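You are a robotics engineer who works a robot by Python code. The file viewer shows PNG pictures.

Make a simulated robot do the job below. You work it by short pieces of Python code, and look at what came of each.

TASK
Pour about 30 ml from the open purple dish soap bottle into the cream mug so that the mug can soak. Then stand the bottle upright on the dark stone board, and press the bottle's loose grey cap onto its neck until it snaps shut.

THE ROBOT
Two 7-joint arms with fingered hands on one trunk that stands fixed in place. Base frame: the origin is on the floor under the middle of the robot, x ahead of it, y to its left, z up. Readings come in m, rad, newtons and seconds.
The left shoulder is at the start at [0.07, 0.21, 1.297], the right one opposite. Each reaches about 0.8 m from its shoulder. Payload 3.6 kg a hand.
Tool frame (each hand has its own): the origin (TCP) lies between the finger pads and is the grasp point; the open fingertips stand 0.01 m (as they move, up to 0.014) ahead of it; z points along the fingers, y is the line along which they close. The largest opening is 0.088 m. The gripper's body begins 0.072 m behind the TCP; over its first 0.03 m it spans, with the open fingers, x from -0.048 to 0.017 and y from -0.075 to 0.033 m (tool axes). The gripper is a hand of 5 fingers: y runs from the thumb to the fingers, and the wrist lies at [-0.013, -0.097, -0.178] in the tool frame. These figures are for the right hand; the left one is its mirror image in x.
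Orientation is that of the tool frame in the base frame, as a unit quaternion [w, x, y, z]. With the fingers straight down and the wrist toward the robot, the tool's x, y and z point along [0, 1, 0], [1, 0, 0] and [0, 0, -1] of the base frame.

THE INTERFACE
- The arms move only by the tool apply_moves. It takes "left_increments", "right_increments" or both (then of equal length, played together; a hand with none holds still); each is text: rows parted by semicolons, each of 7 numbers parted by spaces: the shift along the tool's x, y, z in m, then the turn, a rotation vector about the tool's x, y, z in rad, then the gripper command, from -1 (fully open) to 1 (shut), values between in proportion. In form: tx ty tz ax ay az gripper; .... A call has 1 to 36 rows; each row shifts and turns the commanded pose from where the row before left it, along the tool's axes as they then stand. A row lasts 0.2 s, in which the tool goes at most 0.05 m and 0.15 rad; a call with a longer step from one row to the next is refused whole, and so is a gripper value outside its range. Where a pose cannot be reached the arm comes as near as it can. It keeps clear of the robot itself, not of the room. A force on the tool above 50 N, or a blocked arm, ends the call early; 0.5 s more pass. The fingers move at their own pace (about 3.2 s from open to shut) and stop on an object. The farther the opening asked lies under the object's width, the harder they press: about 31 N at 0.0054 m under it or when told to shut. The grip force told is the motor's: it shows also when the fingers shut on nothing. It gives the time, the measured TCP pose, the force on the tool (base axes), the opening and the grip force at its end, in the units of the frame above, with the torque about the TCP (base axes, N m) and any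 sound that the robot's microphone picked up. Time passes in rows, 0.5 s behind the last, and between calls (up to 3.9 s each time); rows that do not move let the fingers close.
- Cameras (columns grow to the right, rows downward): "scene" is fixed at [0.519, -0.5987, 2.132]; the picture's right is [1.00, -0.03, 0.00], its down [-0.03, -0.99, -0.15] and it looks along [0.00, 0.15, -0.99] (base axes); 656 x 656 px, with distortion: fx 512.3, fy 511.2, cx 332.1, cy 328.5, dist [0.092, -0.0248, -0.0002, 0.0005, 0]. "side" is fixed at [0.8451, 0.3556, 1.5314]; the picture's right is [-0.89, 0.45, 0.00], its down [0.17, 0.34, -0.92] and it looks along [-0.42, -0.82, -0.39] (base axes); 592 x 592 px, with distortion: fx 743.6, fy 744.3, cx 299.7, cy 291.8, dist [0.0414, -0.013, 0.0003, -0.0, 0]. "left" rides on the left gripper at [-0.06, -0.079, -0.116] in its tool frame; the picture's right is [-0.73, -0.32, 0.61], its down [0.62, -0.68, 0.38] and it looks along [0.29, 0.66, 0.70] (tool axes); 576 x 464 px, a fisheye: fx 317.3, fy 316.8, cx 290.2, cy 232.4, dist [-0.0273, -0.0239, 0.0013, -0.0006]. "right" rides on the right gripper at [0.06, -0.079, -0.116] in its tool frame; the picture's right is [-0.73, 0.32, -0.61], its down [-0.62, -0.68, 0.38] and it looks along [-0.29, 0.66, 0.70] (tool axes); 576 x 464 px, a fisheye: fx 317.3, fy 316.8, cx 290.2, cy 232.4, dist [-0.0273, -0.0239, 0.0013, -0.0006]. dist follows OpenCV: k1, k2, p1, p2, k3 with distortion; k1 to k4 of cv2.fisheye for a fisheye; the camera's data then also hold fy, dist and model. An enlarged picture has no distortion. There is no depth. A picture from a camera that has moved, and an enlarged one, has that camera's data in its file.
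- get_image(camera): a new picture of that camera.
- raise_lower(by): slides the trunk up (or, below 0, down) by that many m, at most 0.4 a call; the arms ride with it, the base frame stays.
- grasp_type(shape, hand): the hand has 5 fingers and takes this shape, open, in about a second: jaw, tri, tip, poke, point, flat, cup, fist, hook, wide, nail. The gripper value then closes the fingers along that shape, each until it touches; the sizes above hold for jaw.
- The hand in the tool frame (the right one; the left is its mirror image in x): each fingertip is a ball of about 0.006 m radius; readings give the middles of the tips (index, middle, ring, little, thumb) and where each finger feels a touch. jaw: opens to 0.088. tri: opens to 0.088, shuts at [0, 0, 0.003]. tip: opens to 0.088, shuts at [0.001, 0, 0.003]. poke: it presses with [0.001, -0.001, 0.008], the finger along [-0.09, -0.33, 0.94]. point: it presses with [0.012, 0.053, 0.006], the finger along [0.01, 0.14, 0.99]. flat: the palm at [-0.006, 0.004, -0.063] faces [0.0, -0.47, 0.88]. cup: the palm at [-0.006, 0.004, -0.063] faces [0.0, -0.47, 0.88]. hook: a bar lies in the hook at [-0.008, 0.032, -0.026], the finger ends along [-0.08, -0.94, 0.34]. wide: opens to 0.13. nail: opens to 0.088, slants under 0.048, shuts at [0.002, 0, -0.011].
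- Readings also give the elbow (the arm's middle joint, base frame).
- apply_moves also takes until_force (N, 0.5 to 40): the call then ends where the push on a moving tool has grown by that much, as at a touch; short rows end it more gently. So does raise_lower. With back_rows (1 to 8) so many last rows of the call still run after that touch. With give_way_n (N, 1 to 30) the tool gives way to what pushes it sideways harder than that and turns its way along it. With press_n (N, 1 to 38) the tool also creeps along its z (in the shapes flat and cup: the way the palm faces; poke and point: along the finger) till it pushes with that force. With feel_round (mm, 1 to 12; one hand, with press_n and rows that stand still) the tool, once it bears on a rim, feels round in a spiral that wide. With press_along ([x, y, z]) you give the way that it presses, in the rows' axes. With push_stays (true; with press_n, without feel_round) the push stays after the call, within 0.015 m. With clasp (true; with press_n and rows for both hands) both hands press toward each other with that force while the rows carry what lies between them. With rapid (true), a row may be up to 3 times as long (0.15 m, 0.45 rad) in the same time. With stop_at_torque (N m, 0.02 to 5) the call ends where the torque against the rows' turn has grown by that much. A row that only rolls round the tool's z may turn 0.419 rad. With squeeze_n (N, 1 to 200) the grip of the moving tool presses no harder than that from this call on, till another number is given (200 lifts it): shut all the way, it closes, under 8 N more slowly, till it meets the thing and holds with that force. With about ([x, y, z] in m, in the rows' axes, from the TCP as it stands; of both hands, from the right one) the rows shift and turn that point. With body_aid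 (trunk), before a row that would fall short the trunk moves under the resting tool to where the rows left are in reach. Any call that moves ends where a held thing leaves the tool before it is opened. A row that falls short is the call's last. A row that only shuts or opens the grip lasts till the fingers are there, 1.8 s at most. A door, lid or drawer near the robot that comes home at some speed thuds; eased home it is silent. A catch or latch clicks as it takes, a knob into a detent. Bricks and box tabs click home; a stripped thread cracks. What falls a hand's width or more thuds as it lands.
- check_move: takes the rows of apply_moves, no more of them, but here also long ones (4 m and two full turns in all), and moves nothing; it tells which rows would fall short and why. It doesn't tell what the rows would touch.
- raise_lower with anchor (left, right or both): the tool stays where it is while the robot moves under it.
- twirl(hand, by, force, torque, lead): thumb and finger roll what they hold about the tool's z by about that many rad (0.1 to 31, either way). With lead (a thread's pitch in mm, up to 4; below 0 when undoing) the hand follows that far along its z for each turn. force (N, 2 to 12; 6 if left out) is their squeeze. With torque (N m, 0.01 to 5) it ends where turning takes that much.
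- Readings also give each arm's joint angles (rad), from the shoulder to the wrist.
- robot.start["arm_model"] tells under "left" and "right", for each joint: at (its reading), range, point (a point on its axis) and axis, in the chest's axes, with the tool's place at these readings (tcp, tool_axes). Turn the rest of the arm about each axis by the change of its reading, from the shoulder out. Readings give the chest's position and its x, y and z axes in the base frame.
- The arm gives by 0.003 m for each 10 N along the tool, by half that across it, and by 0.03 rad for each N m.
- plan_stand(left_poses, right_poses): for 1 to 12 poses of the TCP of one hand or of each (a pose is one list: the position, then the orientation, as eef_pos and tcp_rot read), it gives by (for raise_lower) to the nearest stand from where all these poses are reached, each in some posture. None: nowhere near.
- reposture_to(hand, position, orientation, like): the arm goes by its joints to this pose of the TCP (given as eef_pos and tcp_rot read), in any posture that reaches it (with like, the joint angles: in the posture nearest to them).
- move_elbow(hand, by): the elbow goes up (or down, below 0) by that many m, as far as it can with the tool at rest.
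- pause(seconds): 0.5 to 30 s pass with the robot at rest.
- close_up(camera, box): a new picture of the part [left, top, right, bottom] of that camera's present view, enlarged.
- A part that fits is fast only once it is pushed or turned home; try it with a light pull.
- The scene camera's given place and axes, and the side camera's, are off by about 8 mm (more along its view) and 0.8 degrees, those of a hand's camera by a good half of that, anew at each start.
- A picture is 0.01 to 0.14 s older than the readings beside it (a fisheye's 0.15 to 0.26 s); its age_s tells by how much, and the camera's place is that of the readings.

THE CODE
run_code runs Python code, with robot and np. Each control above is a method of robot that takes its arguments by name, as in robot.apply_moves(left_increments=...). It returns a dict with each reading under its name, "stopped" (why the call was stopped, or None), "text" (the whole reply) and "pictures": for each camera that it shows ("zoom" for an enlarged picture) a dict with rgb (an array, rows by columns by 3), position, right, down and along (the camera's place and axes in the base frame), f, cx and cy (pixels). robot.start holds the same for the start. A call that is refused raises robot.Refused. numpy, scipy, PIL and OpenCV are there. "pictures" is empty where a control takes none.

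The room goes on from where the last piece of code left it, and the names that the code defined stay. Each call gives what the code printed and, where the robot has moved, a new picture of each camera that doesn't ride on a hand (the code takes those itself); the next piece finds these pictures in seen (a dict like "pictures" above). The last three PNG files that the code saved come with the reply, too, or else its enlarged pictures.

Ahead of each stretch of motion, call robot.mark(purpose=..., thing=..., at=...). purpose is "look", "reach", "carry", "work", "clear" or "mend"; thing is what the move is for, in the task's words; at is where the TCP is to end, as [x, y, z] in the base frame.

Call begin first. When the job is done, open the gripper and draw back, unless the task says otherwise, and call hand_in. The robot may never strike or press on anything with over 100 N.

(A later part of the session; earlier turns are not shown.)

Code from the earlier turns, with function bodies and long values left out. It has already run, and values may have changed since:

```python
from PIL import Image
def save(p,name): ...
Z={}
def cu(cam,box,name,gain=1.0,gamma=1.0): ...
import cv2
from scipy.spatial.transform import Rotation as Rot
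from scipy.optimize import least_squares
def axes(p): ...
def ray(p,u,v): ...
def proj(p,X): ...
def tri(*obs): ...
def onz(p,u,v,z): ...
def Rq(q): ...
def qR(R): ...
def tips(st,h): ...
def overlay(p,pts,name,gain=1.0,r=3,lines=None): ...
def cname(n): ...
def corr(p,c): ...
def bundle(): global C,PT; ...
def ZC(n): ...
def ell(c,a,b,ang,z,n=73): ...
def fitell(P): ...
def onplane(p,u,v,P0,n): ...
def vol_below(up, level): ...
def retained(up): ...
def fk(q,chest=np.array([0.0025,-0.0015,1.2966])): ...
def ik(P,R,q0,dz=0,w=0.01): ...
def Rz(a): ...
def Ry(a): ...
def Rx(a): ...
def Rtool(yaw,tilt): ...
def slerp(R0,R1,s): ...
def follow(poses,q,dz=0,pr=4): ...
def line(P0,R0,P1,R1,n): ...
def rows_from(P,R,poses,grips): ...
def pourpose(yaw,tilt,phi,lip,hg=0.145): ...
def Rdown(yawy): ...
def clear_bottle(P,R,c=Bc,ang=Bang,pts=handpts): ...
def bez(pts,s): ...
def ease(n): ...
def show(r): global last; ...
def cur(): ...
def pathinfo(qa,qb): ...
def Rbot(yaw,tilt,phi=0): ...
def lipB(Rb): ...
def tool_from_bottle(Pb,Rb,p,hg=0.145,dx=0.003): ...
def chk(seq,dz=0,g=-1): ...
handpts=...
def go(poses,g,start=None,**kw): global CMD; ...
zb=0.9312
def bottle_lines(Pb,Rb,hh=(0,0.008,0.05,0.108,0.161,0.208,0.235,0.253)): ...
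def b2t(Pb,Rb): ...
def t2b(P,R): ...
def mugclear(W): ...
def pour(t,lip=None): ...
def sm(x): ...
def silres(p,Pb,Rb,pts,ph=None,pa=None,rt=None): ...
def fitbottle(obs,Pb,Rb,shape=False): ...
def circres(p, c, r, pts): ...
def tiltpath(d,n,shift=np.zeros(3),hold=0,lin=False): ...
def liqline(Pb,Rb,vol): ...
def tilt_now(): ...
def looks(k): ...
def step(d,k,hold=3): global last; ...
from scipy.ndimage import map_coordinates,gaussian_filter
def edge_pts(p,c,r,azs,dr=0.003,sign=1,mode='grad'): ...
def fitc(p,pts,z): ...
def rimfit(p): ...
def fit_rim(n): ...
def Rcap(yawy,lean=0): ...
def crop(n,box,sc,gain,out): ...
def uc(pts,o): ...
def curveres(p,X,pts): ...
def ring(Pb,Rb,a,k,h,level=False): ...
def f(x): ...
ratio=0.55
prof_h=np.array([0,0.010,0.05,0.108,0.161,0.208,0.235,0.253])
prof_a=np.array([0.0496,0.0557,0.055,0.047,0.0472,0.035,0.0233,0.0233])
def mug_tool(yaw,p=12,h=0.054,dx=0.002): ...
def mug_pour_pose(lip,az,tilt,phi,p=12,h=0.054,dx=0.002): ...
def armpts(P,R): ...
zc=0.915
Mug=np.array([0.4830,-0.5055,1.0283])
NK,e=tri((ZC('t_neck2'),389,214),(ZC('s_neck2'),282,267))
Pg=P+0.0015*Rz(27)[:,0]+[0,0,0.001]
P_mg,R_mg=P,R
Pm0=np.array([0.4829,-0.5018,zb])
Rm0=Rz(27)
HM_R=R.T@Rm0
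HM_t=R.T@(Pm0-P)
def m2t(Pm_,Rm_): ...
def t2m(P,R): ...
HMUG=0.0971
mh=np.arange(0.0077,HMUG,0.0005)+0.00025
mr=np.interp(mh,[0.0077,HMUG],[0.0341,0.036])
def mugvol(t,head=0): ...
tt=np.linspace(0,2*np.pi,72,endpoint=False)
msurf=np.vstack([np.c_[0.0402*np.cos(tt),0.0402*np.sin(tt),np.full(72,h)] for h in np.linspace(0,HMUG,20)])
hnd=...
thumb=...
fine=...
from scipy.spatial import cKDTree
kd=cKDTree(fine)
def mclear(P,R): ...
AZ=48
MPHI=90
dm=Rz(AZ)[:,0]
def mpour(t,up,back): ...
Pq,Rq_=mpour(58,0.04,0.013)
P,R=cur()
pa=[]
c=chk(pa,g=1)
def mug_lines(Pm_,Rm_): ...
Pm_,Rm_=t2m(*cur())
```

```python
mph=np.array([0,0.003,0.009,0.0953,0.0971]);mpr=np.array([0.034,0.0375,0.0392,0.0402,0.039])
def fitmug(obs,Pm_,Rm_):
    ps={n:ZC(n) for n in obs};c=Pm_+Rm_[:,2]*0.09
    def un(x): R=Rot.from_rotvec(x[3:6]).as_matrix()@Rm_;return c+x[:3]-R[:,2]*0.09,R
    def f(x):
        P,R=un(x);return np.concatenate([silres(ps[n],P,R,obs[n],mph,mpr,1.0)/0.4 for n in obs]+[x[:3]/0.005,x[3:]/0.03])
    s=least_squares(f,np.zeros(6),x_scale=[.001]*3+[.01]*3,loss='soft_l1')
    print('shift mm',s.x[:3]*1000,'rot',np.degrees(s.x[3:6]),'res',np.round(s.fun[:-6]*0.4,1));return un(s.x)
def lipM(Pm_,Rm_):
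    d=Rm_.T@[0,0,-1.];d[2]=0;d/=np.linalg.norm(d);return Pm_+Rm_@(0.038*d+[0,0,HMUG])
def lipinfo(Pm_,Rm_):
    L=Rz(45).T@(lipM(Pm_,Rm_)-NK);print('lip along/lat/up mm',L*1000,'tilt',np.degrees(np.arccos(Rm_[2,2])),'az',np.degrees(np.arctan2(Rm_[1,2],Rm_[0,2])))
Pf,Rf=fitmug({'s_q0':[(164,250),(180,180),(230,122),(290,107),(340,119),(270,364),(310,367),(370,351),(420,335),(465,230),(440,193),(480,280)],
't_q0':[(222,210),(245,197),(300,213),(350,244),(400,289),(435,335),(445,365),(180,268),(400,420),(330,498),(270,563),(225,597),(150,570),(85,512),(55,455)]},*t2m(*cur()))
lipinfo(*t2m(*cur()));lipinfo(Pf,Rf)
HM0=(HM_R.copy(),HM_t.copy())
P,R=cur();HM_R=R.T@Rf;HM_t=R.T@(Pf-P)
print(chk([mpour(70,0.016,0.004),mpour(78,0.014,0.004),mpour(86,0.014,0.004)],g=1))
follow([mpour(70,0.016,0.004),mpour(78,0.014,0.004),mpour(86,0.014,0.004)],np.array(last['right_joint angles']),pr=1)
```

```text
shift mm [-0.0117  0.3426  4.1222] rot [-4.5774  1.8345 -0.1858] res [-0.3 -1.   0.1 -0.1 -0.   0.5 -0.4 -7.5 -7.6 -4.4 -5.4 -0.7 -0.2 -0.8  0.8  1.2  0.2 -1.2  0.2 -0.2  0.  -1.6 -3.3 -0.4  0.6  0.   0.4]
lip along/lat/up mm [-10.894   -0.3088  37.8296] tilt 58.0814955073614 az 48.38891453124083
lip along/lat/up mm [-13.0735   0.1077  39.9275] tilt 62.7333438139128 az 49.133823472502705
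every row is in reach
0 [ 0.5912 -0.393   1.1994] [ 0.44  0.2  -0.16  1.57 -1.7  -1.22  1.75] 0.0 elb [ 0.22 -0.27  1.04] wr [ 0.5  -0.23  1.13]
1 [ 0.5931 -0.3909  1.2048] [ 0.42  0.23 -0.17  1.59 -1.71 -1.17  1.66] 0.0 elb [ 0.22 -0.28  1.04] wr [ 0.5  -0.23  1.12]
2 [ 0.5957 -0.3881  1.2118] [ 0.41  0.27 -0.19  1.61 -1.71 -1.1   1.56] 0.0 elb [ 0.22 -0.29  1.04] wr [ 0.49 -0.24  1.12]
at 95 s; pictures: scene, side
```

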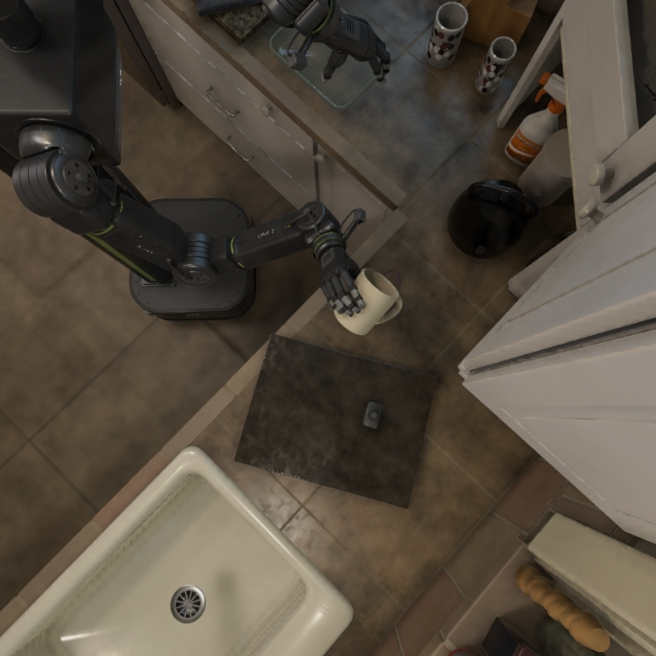

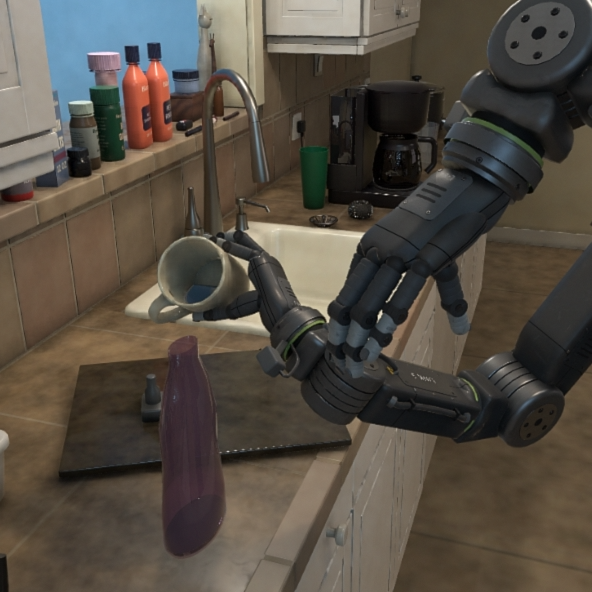

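```python
HM_R,HM_t=HM0[0].copy(),HM0[1].copy()
up_pts=[(97,170),(100,230),(104,290),(108,350),(113,400),(125,423),(150,440),(220,455),(290,440),(318,420),(332,395),(333,340),(334,280),(336,160),(217,101),(140,118),(300,118)]
p=ZC('s_mg')
s=least_squares(lambda x:np.r_[silres(p,np.r_[Mug[:2],zb]+x[:3],np.eye(3),up_pts,mph,np.r_[x[3:6],0.0402,0.039],1.0),x[:3]/0.003,(x[3:6]-mpr[:3])/0.01],np.r_[0,0,0,mpr[:3]],x_scale=0.001);print(s.x,np.round(s.fun,1))
mpr=np.r_[s.x[3:6],0.0402,0.039]
im=robot.get_image(camera='right')['pictures']['right']
a=np.hstack([np.asarray(Z['r_mg2']['rgb'])[150:440,130:430],np.asarray(im['rgb'])[150:440,130:430]]);Image.fromarray(a).resize((1200,580),Image.BICUBIC).save('o1.png')
cu('side',[145,225,255,335],'s_q1',1.5)
cu('scene',[325,255,415,345],'t_q1',1.1)
```

```text
[ 0.0002 -0.0006  0.      0.0317  0.0362  0.0385] [-0.5 -0.1  0.   0.1  0.2  0.3 -0.5 -0.2 -0.   0.2  0.4 -0.5 -0.3  0.   0.3 -0.1 -0.4  0.1 -0.2  0.  -0.2 -0.1 -0.1]
at 95 s; pictures: o1.png, s_q1.png, t_q1.png
```

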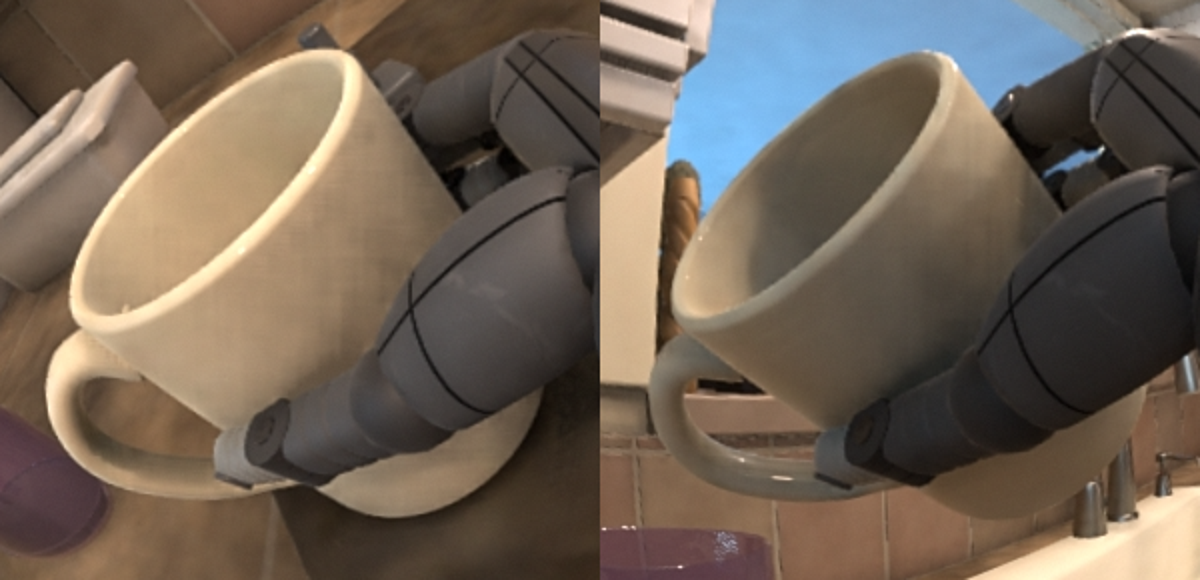

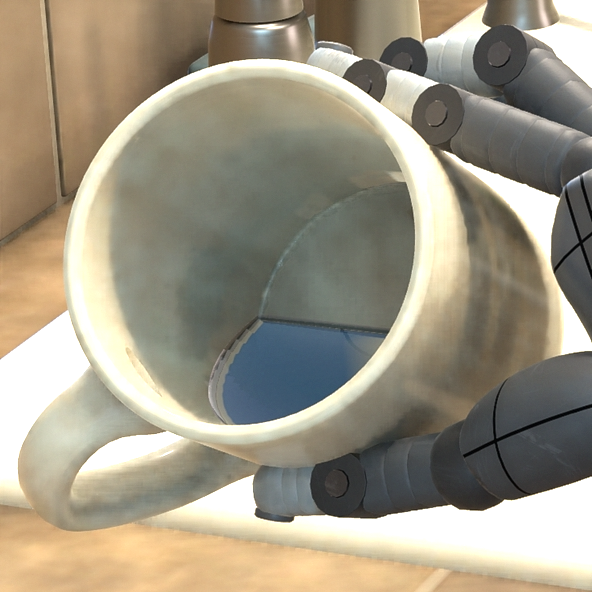

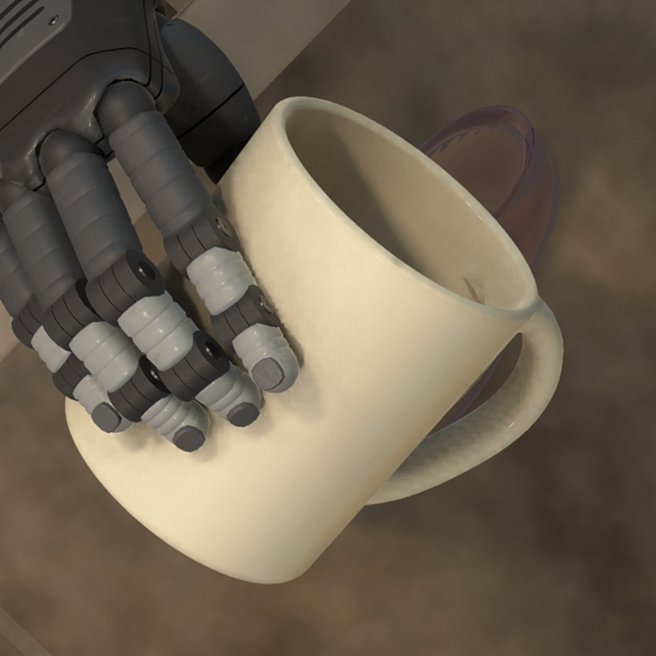

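```python
Pf,Rf=fitmug({'s_q1':[(64,260),(85,175),(140,105),(200,69),(260,59),(320,67),(75,330),(140,417),(480,180),(525,235),(561,330)],
't_q1':[(271,110),(300,96),(350,109),(420,150),(490,212),(528,268),(538,300),(225,178),(490,365),(400,467),(330,545),(280,584),(220,570),(150,528),(95,470),(66,415)]},*t2m(*cur()))
lipinfo(*t2m(*cur()));lipinfo(Pf,Rf)
def mug_contents(p,Pm_,Rm_,uv):
    X=onplane(p,uv[0],uv[1],Pm_+Rm_[:,2]*0.0077,Rm_[:,2]);t=np.arccos(Rm_[2,2])
    lipz=Pm_[2]+(HMUG-0.001)*np.cos(t)-0.036*np.sin(t)
    return round(mugvol(np.degrees(t),X[2]-lipz),1),round((X[2]-lipz)*1000,1)
for uv in ((263,321),(320,327),(385,334)): print(mug_contents(ZC('s_q1'),Pf,Rf,uv))
```

```text
shift mm [-0.9723 -1.7264  3.3236] rot [ 0.6869  0.2433 -0.9435] res [ 0.5  0.7  0.4  0.4 -0.1  0.   0.2  0.1 -0.7 -2.5 -0.2  0.6  0.2 -0.2 -0.2 -0.5 -1.3 -0.6 -0.2 -0.3 -0.5 -0.8  0.4 -0.3 -0.4 -0.3  1. ]
lip along/lat/up mm [-10.894   -0.3088  37.8296] tilt 58.0814955073614 az 48.38891453124083
lip along/lat/up mm [-12.6024  -1.4489  41.3107] tilt 57.73698699590761 az 47.04268108329034
(np.float64(39.7), np.float64(-17.9))
(np.float64(40.0), np.float64(-17.8))
(np.float64(40.3), np.float64(-17.7))
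at 95 s; pictures: none, as the robot has not moved
```

```python
P,R=cur();HM_R=R.T@Rf;HM_t=R.T@(Pf-P)
AZ=47;dm=Rz(AZ)[:,0]
# keep the present roll of the mug
d=Rf.T@[0,0,-1.];MPHI=np.degrees(np.arctan2(d[1],d[0]));print(MPHI)
pa=[mpour(57.7+(73-57.7)*s,0.0413+(0.015-0.0413)*s,0.0126+(0.004-0.0126)*s) for s in ease(12)]
print([mclear(*p) for p in pa[3::2]])
robot.mark(purpose='mend',thing='pour the excess soap from the cream mug back into the bottle',at=[float(x) for x in pa[-1][0]])
r=go(pa+[pa[-1]]*2,1);lipinfo(*t2m(*cur()))
def mlook(k):
    Pm_,Rm_=t2m(*cur());L=lipM(Pm_,Rm_)
    cu('side',[130,240,260,370],f's_q{k}');overlay(ZC(f's_q{k}'),[L,np.r_[L[:2],NK[2]]],f's_q{k}',1.5,lines=mug_lines(Pm_,Rm_)[::2])
    cu('scene',[345,245,425,325],f't_q{k}');overlay(ZC(f't_q{k}'),[L,np.r_[L[:2],NK[2]]],f't_q{k}',1.3,lines=mug_lines(Pm_,Rm_)[::2])
    cu('right',[130,260,300,430],f'r_q{k}',1.4)
mlook(2)
```

```text
88.99595187055225
[[0.0216, 0.0283, 0.011], [0.0171, 0.0249, 0.0108], [0.0127, 0.0213, 0.0107], [0.0091, 0.0188, 0.0105], [0.0069, 0.017, 0.0104]]
t 98.1 stopped None
  left_mean force [0.46, -0.23, -0.06]
  right_eef_pos [0.5932, -0.3941, 1.2046]
  right_tcp_rot [0.614, 0.717, 0.128, 0.304]
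  right_force [0.2, -0.2, -3.3]
  right_mean force [-0.15, 0.01, -3.16]
  right_wrist_torque [0.04, -0.03, 0.0]
  right_opening 0.0751
  right_gripper_force 28.5
  right_shape wide
  right_fingertips [[0.0041, 0.0442, 0.004], [-0.0094, 0.0384, 0.0038], [-0.0238, 0.0381, 0.0008], [-0.0362, 0.0398, -0.0124], [0.001, -0.0455, 0.0025]]
  right_touch [[0.0063, 0.0338, -0.0132], [-0.0084, 0.035, 0.0042], [-0.023, 0.0336, 0.0001], None, [0.0011, -0.042, -0.0044]]
  right_joint angles [0.412, 0.246, -0.175, 1.607, -1.714, -1.166, 1.676]
  right_elbow [0.2176, -0.2811, 1.0338]
  right joints allow a turn about the tool's z of [1.571, -2.618]
  chest position [0.0051, -0.0014, 1.2969]
 err mm [ 0.9255 -2.8915  0.0315] deg [ 0.1848 -0.1914 -0.2435]
lip along/lat/up mm [-5.2798 -3.0538 15.2746] tilt 72.73429997342048 az 46.76063253490883
at 100 s; pictures: scene, side, s_q2.png, t_q2.png, r_q2.png
```

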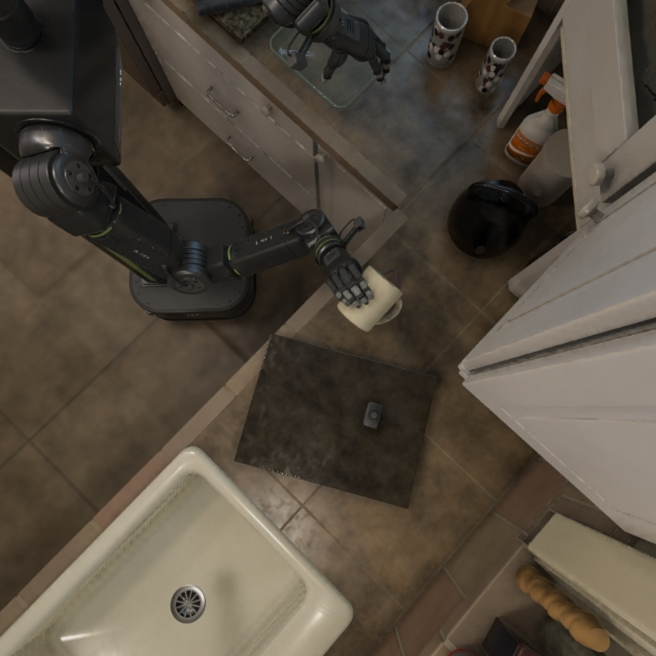

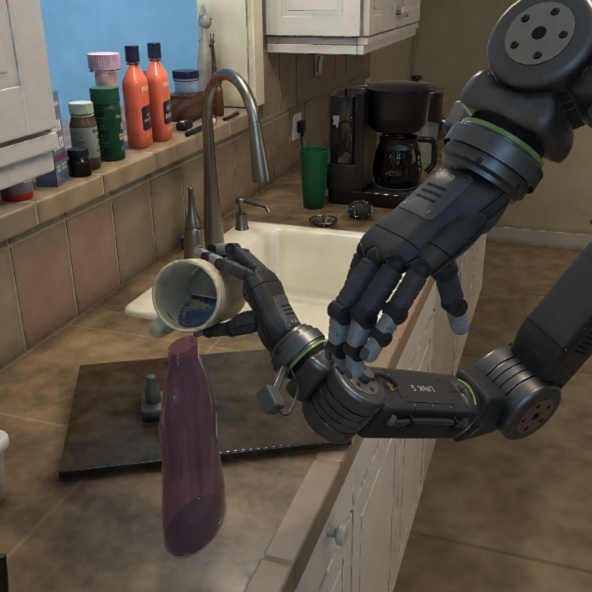

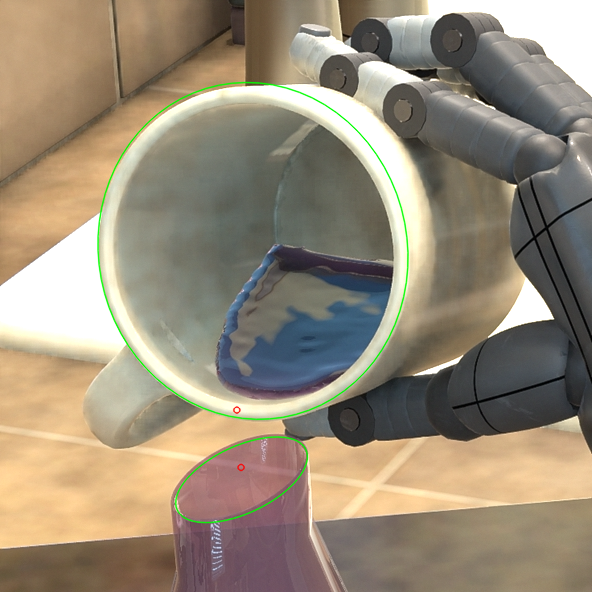

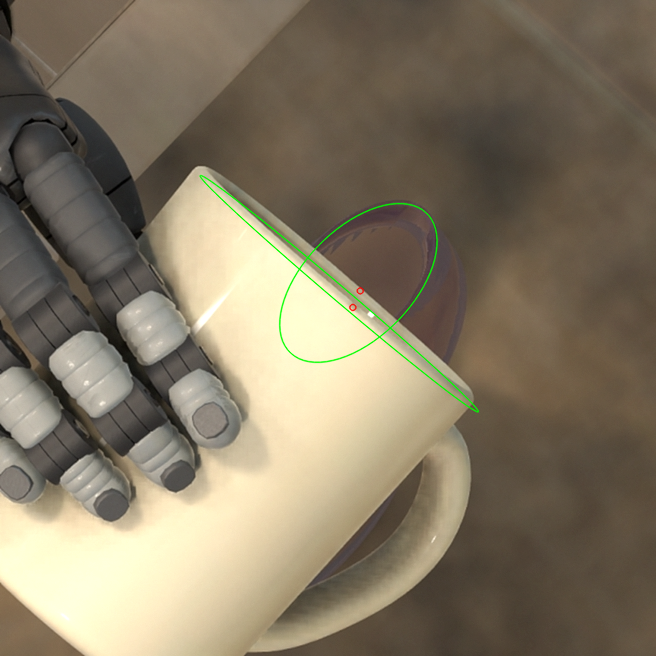

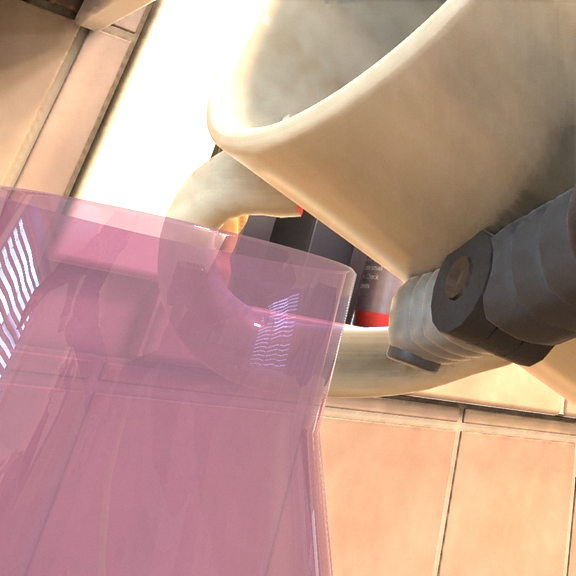

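```python
BOX=[130,240,260,370]
def mtarget(t,up=0.0148):
    P_,R_=mpour(t,up,0.0033);return P_-0.0008*Rz(45)[:,1],R_
def mtilt(): return float(np.degrees(np.arccos(t2m(*cur())[1][2,2])))
def stream(p):
    u,v=np.round(proj(corr(p,C['side']),lipM(*t2m(*cur())))[0]).astype(int)
    a=cv2.blur(np.asarray(p['rgb']),(3,3)).astype(float)[v+2:v+17,u-14:u+15]
    return float((((a[...,2]-a[...,1])>-3)&(a[...,1]<105)).mean())
print('baseline',stream(Z['s_q2']))
def mmove(t,n,up=0.0148,hold=0):
    global last
    P,R=cur();tp=line(P,R,*mtarget(t,up),n);last=robot.apply_moves(right_increments=rows_from(P,R,tp+[tp[-1]]*hold,1))
    if last['stopped']: print('STOP',last['stopped'])
frames=[];log=[];seen_stream=False
assert stream(Z['s_q2'])<0.03
for t in (75.0,76.2,77.4,78.6,79.8,81.0,82.2):
    mmove(t,3 if t==75 else 2)
    p=robot.close_up(camera='side',box=BOX)['pictures']['zoom'];sv=stream(p);frames.append(p)
    log.append((last['t'],round(mtilt(),1),round(sv,2),np.round(Rz(45).T@(lipM(*t2m(*cur()))-NK)*1000,1)))
    if sv>0.08: seen_stream=True;break
    if last['stopped']: break
if seen_stream:
    E=41-mugvol(mtilt(),0.001)
    for i in range(4 if E<=10 else 2 if E<=15 else 1 if E<=18 else 0):
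        p=robot.close_up(camera='side',box=BOX)['pictures']['zoom'];frames.append(p);log.append(round(stream(p),2))
mmove(69,3,up=0.019,hold=3)
frames.append(robot.close_up(camera='side',box=BOX)['pictures']['zoom'])
for l in log: print(l)
print(last['t'],mtilt())
def sheet(frames,name,box=(130,290,400,560),gain=1.5,cols=4):
    ims=[np.clip(np.asarray(f['rgb'])[box[1]:box[3],box[0]:box[2]]*gain,0,255).astype('uint8') for f in frames]
    while len(ims)%cols: ims.append(np.zeros_like(ims[0]))
    Image.fromarray(np.vstack([np.hstack(ims[i:i+cols]) for i in range(0,len(ims),cols)])).save(name+'.png')
sheet(frames,'o1')
cu('right',[130,260,300,430],'r_q3',1.4)
cu('side',[150,470,250,570],'s_lev1',3)
```

```text
baseline 0.0
(104.5, 74.9, 0.0, array([-1.7,  0.3, 16.2]))
(105.1, 76.1, 0.0, array([-2.6, -0.2, 14.4]))
(105.8, 77.6, 0.0, array([-5.3, -0.6, 13.4]))
(106.5, 78.9, 0.01, array([-3.8, -0.6, 14.8]))
(107.6, 79.7, 0.28, array([-3.4, -2.1, 16. ]))
0.64
109.6 69.1425651703999
at 111 s; pictures: scene, side, o1.png, r_q3.png, s_lev1.png
```

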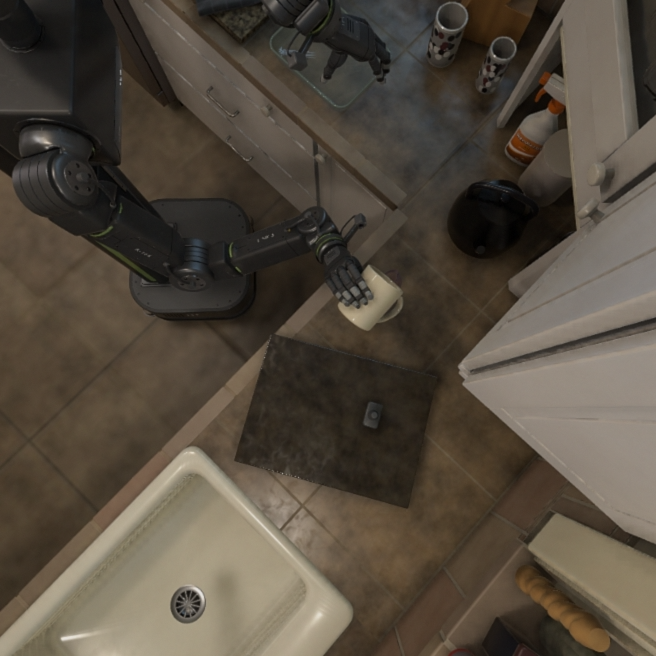

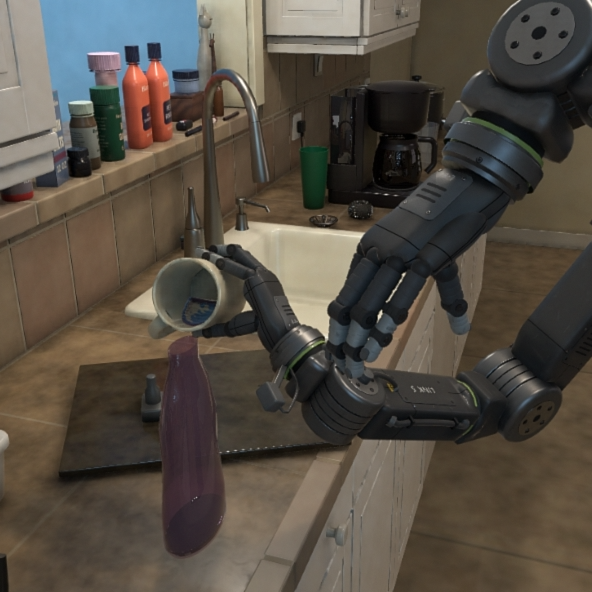

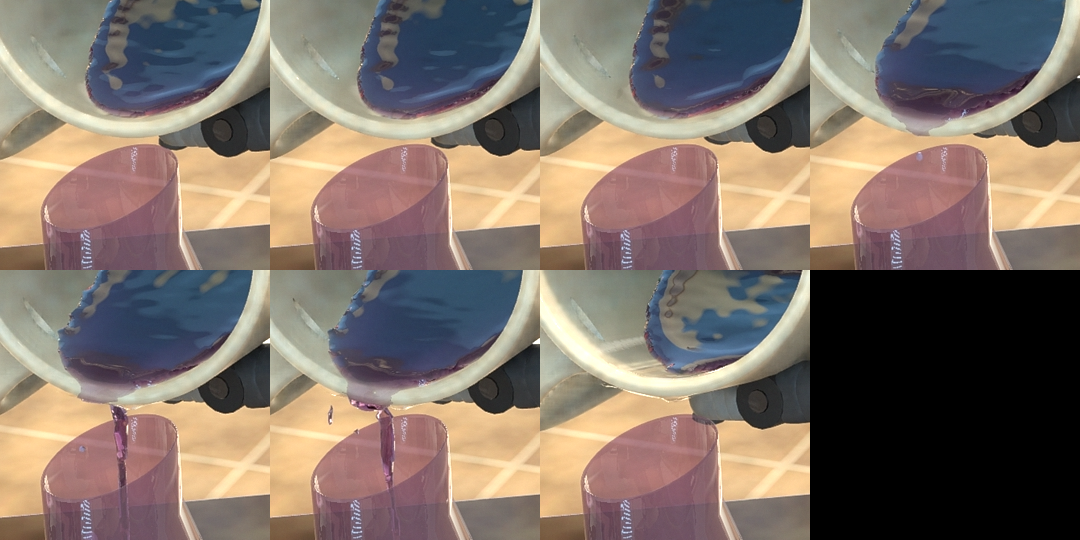

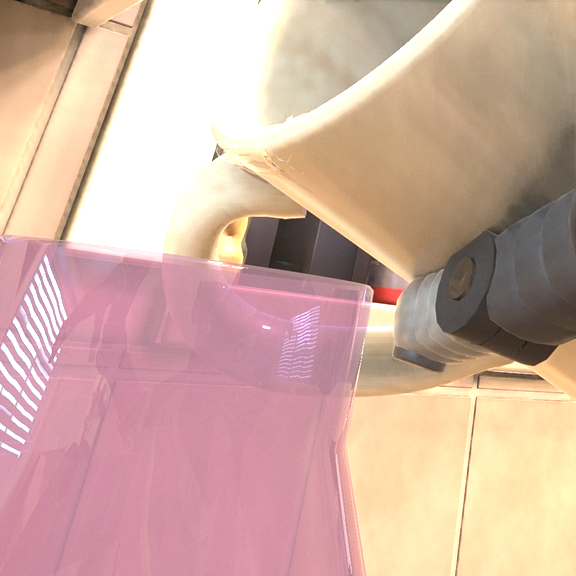

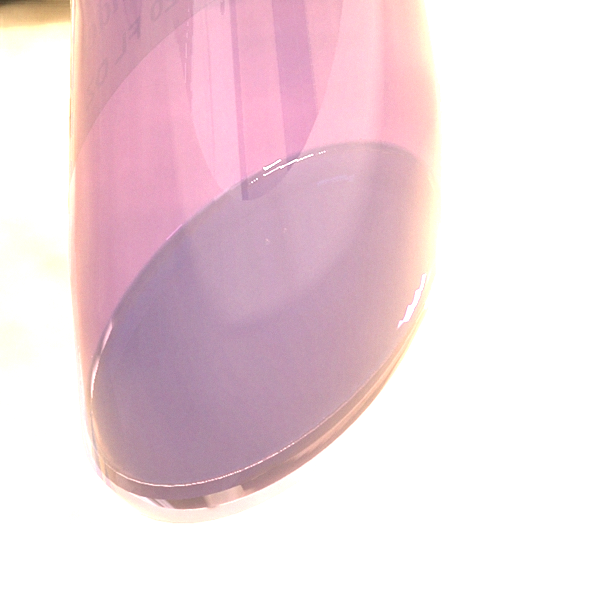

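```python
cu('side',[150,470,250,570],'s_lev2',1.8)
def front(n):
    g=gaussian_filter(np.asarray(Z[n]['rgb']).astype(float).mean(2),(0.7,2));out=[]
    for u in range(140,200,6):
        c=g[470:500,u];c=c-gaussian_filter(c,3);k=np.argmax(c[1:-1])+1;out.append(470+k+0.5*(c[k-1]-c[k+1])/(c[k-1]-2*c[k]+c[k+1]))
    return np.array(out)
p=ZC('s_lev0');X=onz(p,165,492,zc+0.012);pxmm=np.linalg.norm(proj(p,X+[0,0,0.001])[0,1]-proj(p,X)[0,1])
def backml(n):
    d=np.median(front('s_lev0')-front(n));return d,d/pxmm*5.13
print(front('s_lev0'),front('s_lev2'),pxmm,backml('s_lev1'),backml('s_lev2'))
cu('side',[145,240,255,350],'s_q4',1.5)
cu('side',[80,330,330,580],'s_spill',1.8)
cu('scene',[310,240,440,370],'t_spill',1.8)
```

```text
[487.6413 489.0078 490.0497 490.6769 491.1037 491.1742 491.1316 490.6939 490.248  489.0642] [481.8793 483.1334 484.2179 484.8981 485.1463 485.6264 484.9747 484.8643 484.1205 483.0769] 4.065400323538142 (np.float64(5.856442873595341), np.float64(7.390059908146269)) (np.float64(5.853118112995304), np.float64(7.385864497972408))
at 112 s; pictures: s_q4.png, s_spill.png, t_spill.png
```

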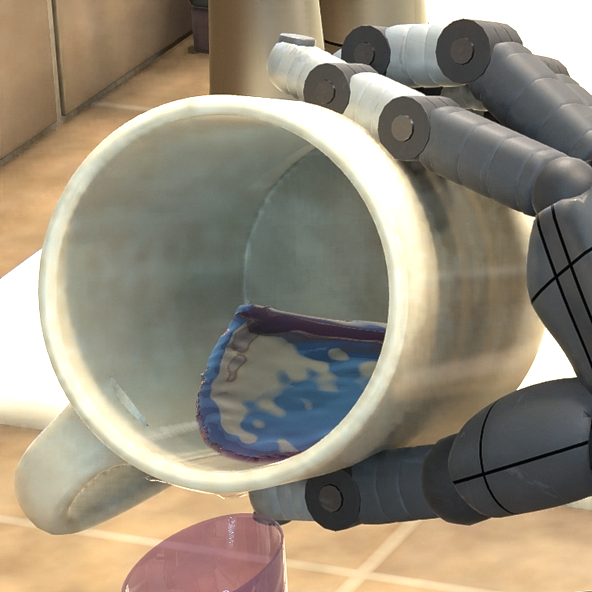

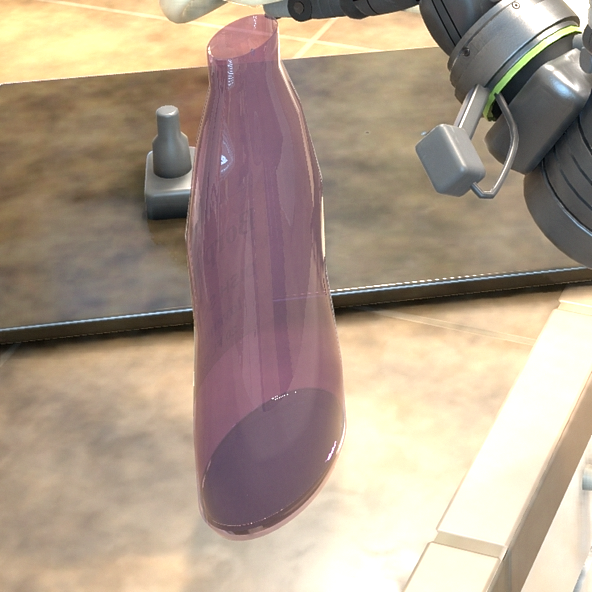

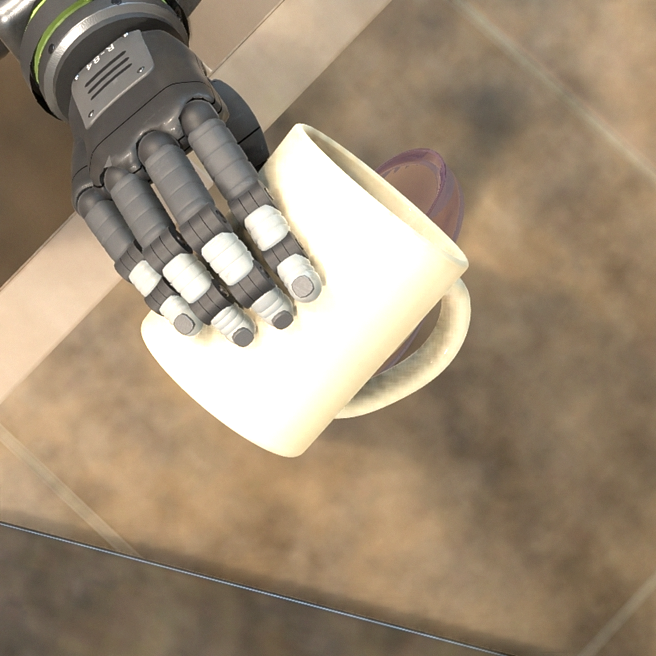

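```python
Pm_,Rm_=t2m(*cur())
Pf,Rf=fitmug({'s_q4':[(39,290),(60,205),(110,140),(170,104),(230,95),(290,101),(50,360),(110,455),(200,491),(480,178)]},Pm_,Rm_);lipinfo(Pm_,Rm_);lipinfo(Pf,Rf)
for uv in ((250,305),(320,317),(383,322),(320,337),(383,341)): print(uv,mug_contents(ZC('s_q4'),Pf,Rf,uv))
cu('side',[120,460,250,590],'s_spill2',1.5)
cu('scene',[350,255,430,335],'t_spill2',1.8)
cu('side',[145,240,255,350],'s_q5',1.5)
```

```text
shift mm [ 0.1495  0.2005 -1.7536] rot [ 1.5872 -4.2329  1.1808] res [ 0.1  0.  -0.1  0.1 -0.3  0.5 -0.2  0.4 -0.2 -0.1]
lip along/lat/up mm [-2.7718 -0.5299 18.9065] tilt 69.1425651703999 az 47.21934022572603
lip along/lat/up mm [-0.3186  0.401  18.6411] tilt 65.13946729650367 az 49.28702223847473
(250, 305) (np.float64(53.6), np.float64(-6.0))
(320, 317) (np.float64(49.3), np.float64(-7.0))
(383, 322) (np.float64(50.5), np.float64(-6.7))
(320, 337) (np.float64(34.3), np.float64(-11.0))
(383, 341) (np.float64(35.9), np.float64(-10.5))
at 112 s; pictures: s_spill2.png, t_spill2.png, s_q5.png
```

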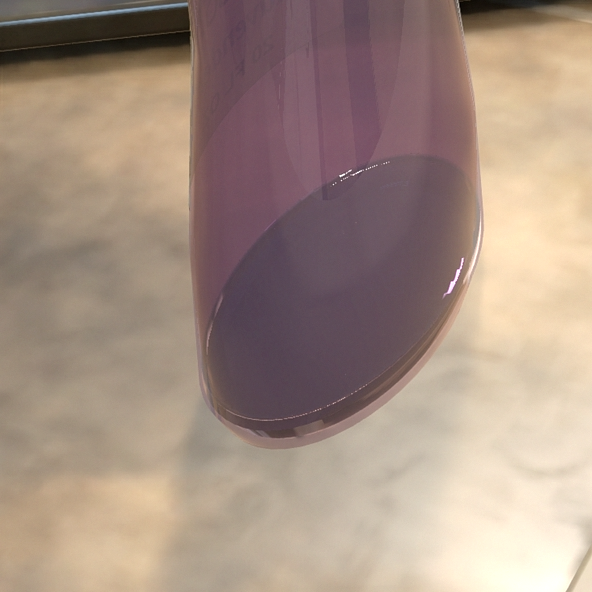

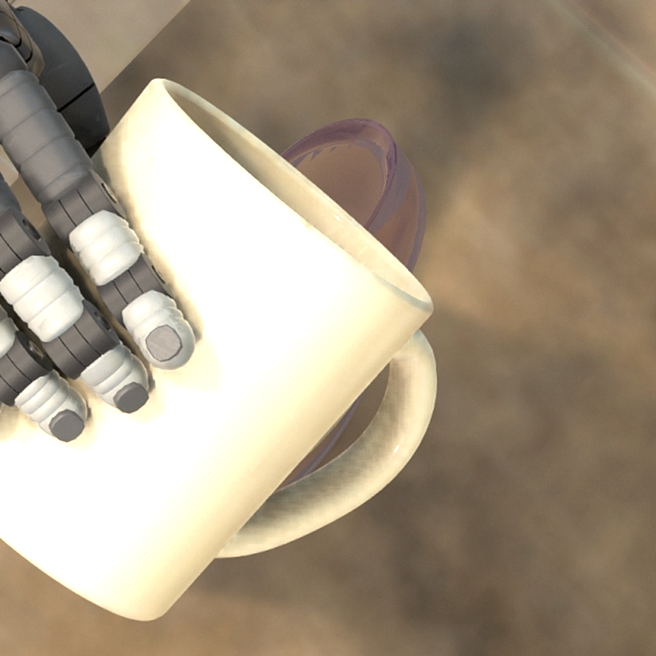

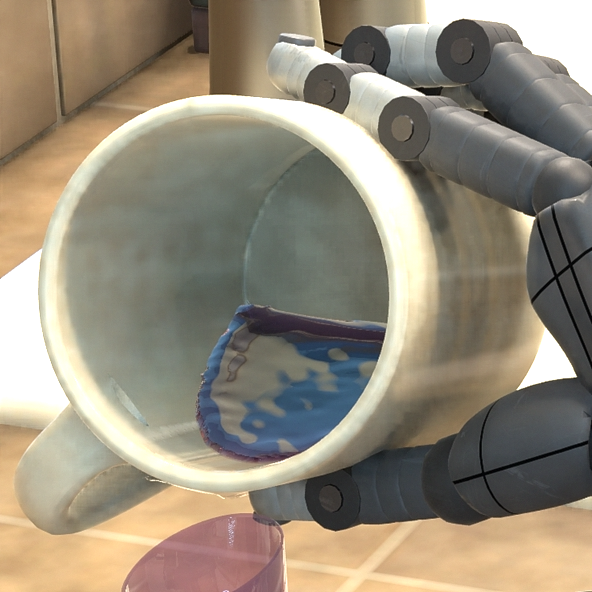

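```python
frames=[];log=[]
for i,t in enumerate((79.0,80.3,81.0,81.7,82.4)):
    mmove(t,8 if i==0 else 2,up=0.0135)
    p=robot.close_up(camera='side',box=BOX)['pictures']['zoom'];sv=stream(p);frames.append(p)
    log.append((last['t'],round(mtilt(),1),round(sv,2),np.round(Rz(45).T@(lipM(*t2m(*cur()))-NK)*1000,1)))
    if sv>0.08 or last['stopped']: break
mmove(70,3,up=0.018,hold=4)
frames.append(robot.close_up(camera='side',box=BOX)['pictures']['zoom'])
for l in log: print(l)
sheet(frames,'o1')
cu('side',[150,470,250,570],'s_lev3',1.8);print(backml('s_lev3'))
```

```text
(114.2, 79.0, 0.0, array([-2.7, -0.6, 13.4]))
(115.3, 79.9, 0.0, array([-3.9, -0.9, 14.9]))
(116.4, 81.0, 0.06, array([-4.1, -1.4, 13.1]))
(117.7, 82.1, 0.11, array([-2.6, -0.6, 13.6]))
(np.float64(17.839194080596144), np.float64(22.510714407040755))
at 120 s; pictures: scene, side, o1.png, s_lev3.png
```

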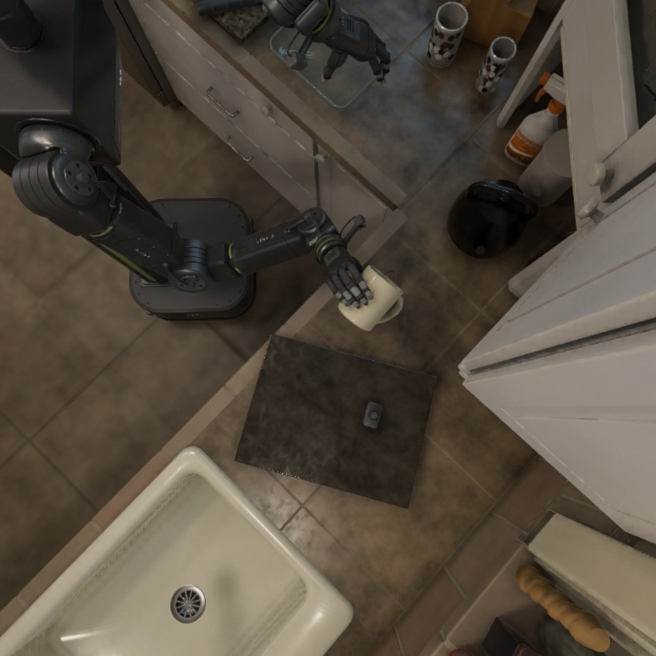

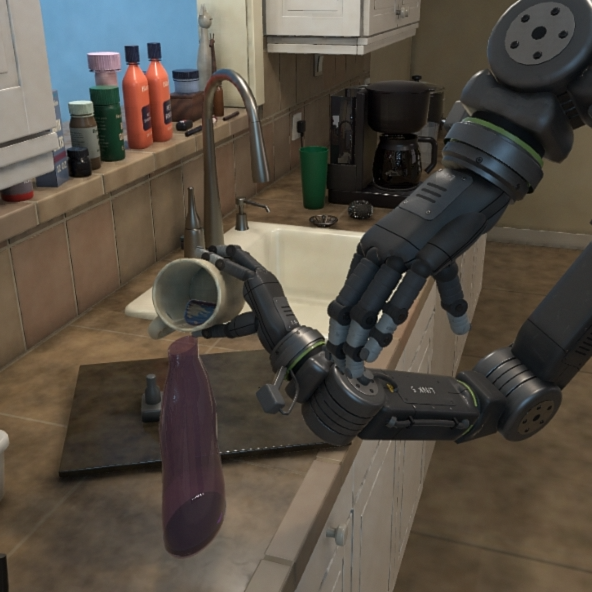

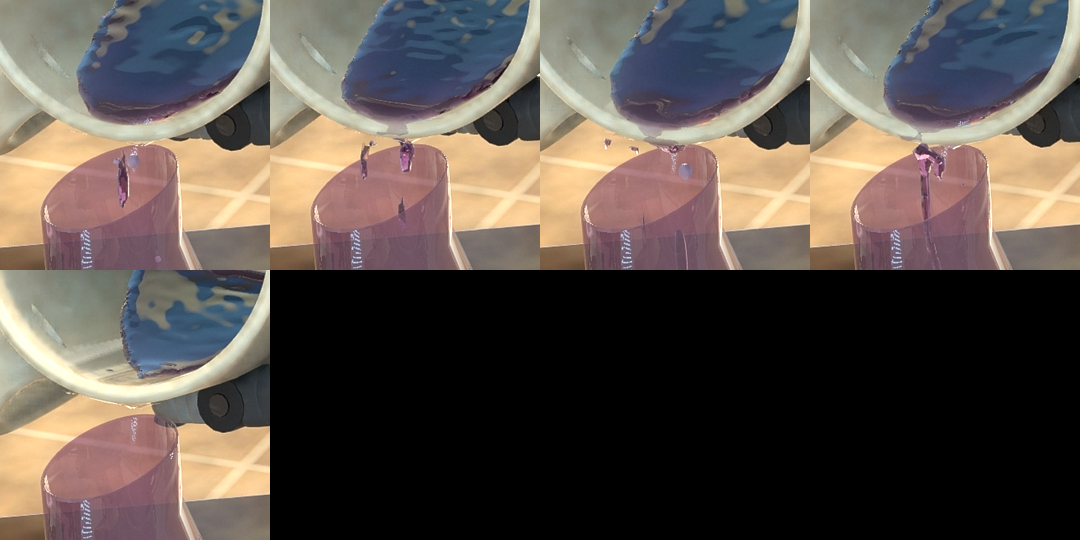

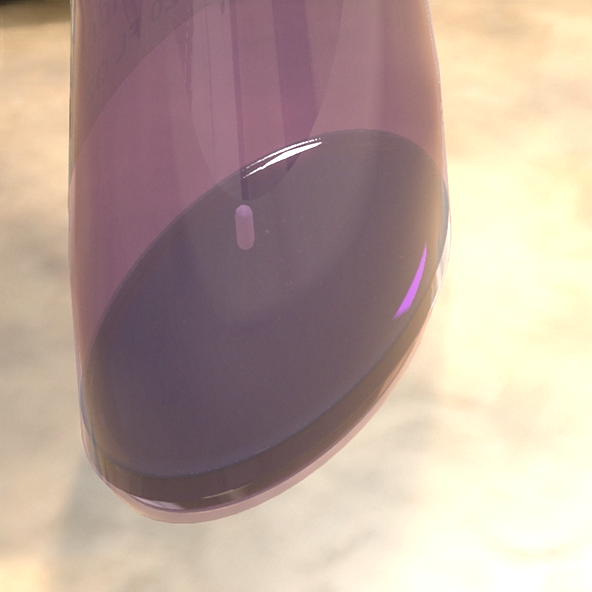

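```python
cu('side',[150,470,250,570],'s_lev4',1.8)
P,R=cur()
Pe=P_mg+[0,-0.0037,0.007]
pa=[]
for s in np.linspace(0,1,31)[1:]:
    u=sm((s-0.03)/0.82)
    z=P[2]+0.012*sm(s/0.15)+(Pe[2]-P[2]-0.012)*sm((s-0.25)/0.75)
    pa.append((np.r_[(P+(Pe-P)*u)[:2],z],slerp(R,R_mg,sm(s/0.85))))
cl=[mclear(*p) for p in pa];print(cl[:16])
c=chk(pa,g=1);print(c);assert c.startswith('every') and np.min(cl)>0.006
robot.mark(purpose='mend',thing='cream mug, back to its place',at=[float(x) for x in Pe-[0,0,0.007]])
r=go(pa,1)
P,R=cur()
r=go([(np.r_[Pe[:2],P[2]-0.002*i],R_mg) for i in range(1,10)],1,until_force=4)
cu('side',[205,330,345,470],'s_mg3',1.5)
cu('scene',[320,240,440,360],'t_spill3',1.8)
```

```text
[[0.009, 0.0202, 0.0091], [0.0127, 0.0216, 0.0093], [0.0176, 0.0233, 0.0105], [0.022, 0.0239, 0.0131], [0.0251, 0.0232, 0.017], [0.0287, 0.0222, 0.0219], [0.0333, 0.0218, 0.0273], [0.0387, 0.022, 0.0335], [0.0433, 0.0226, 0.0402], [0.0475, 0.0243, 0.0476], [0.0517, 0.0283, 0.056], [0.0562, 0.0348, 0.0653], [0.0617, 0.0426, 0.0725], [0.0687, 0.0471, 0.079], [0.0772, 0.0513, 0.0867], [0.0871, 0.0563, 0.0946]]
every row is in reach
t 131.8 stopped None
  right_eef_pos [0.4833, -0.5083, 0.9919]
  right_tcp_rot [-0.142, 0.756, 0.18, 0.613]
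  right_force [-0.2, -0.6, -2.9]
  right_wrist_torque [0.02, -0.01, 0.0]
  right_opening 0.0766
  right_gripper_force 28.8
  right_shape wide
  right_fingertips [[0.0042, 0.0451, 0.0038], [-0.0083, 0.0398, 0.0038], [-0.0247, 0.0389, 0.0018], [-0.0362, 0.0398, -0.0124], [-0.0005, -0.0452, 0.0026]]
  right_touch [[0.0071, 0.0357, -0.0132], [-0.0089, 0.037, 0.0041], [-0.0245, 0.0368, 0.0006], None, [0.0002, -0.0398, -0.0034]]
  right_joint angles [-0.419, 0.73, 0.321, 1.635, 0.56, -0.01, 1.67]
  right_elbow [0.0037, -0.4214, 1.0865]
  right joints allow a turn about the tool's z of [2.443, -1.396]
  chest position [0.0037, -0.0028, 1.2967]
 err mm [ 0.4  0.3 -0.2] deg [ 0.  0. -0.]
t 133.5 stopped stopped in row 6 (right hand): the force on the tool changed by as much as was asked; the commanded pose now lies on the row's line, as far along as the tool got
  right_eef_pos [0.4834, -0.5075, 0.9855]
  right_tcp_rot [-0.141, 0.756, 0.181, 0.613]
  right_force [0.3, 0.1, -1.5]
  right_wrist_torque [-0.06, -0.03, 0.03]
  right_opening 0.0768
  right_gripper_force 29.2
  right_shape wide
  right_fingertips [[0.0042, 0.0451, 0.0038], [-0.0083, 0.0398, 0.0038], [-0.0247, 0.0389, 0.0018], [-0.0362, 0.0398, -0.0124], [-0.0005, -0.0452, 0.0026]]
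  right_touch [[0.0063, 0.0355, -0.0135], [-0.0087, 0.0373, 0.004], [-0.0239, 0.0362, 0.0015], None, [0.0012, -0.0401, -0.0032]]
  right_joint angles [-0.414, 0.73, 0.304, 1.611, 0.562, 0.016, 1.667]
  right_elbow [0.0051, -0.4209, 1.0824]
  right joints allow a turn about the tool's z of [2.443, -1.396]
  chest position [0.0034, -0.0024, 1.2967]
 err mm [ 0.5  1.1 11.6] deg [-0.1569 -0.0369  0.0164]
at 133 s; pictures: scene, side, s_lev4.png, s_mg3.png, t_spill3.png
```

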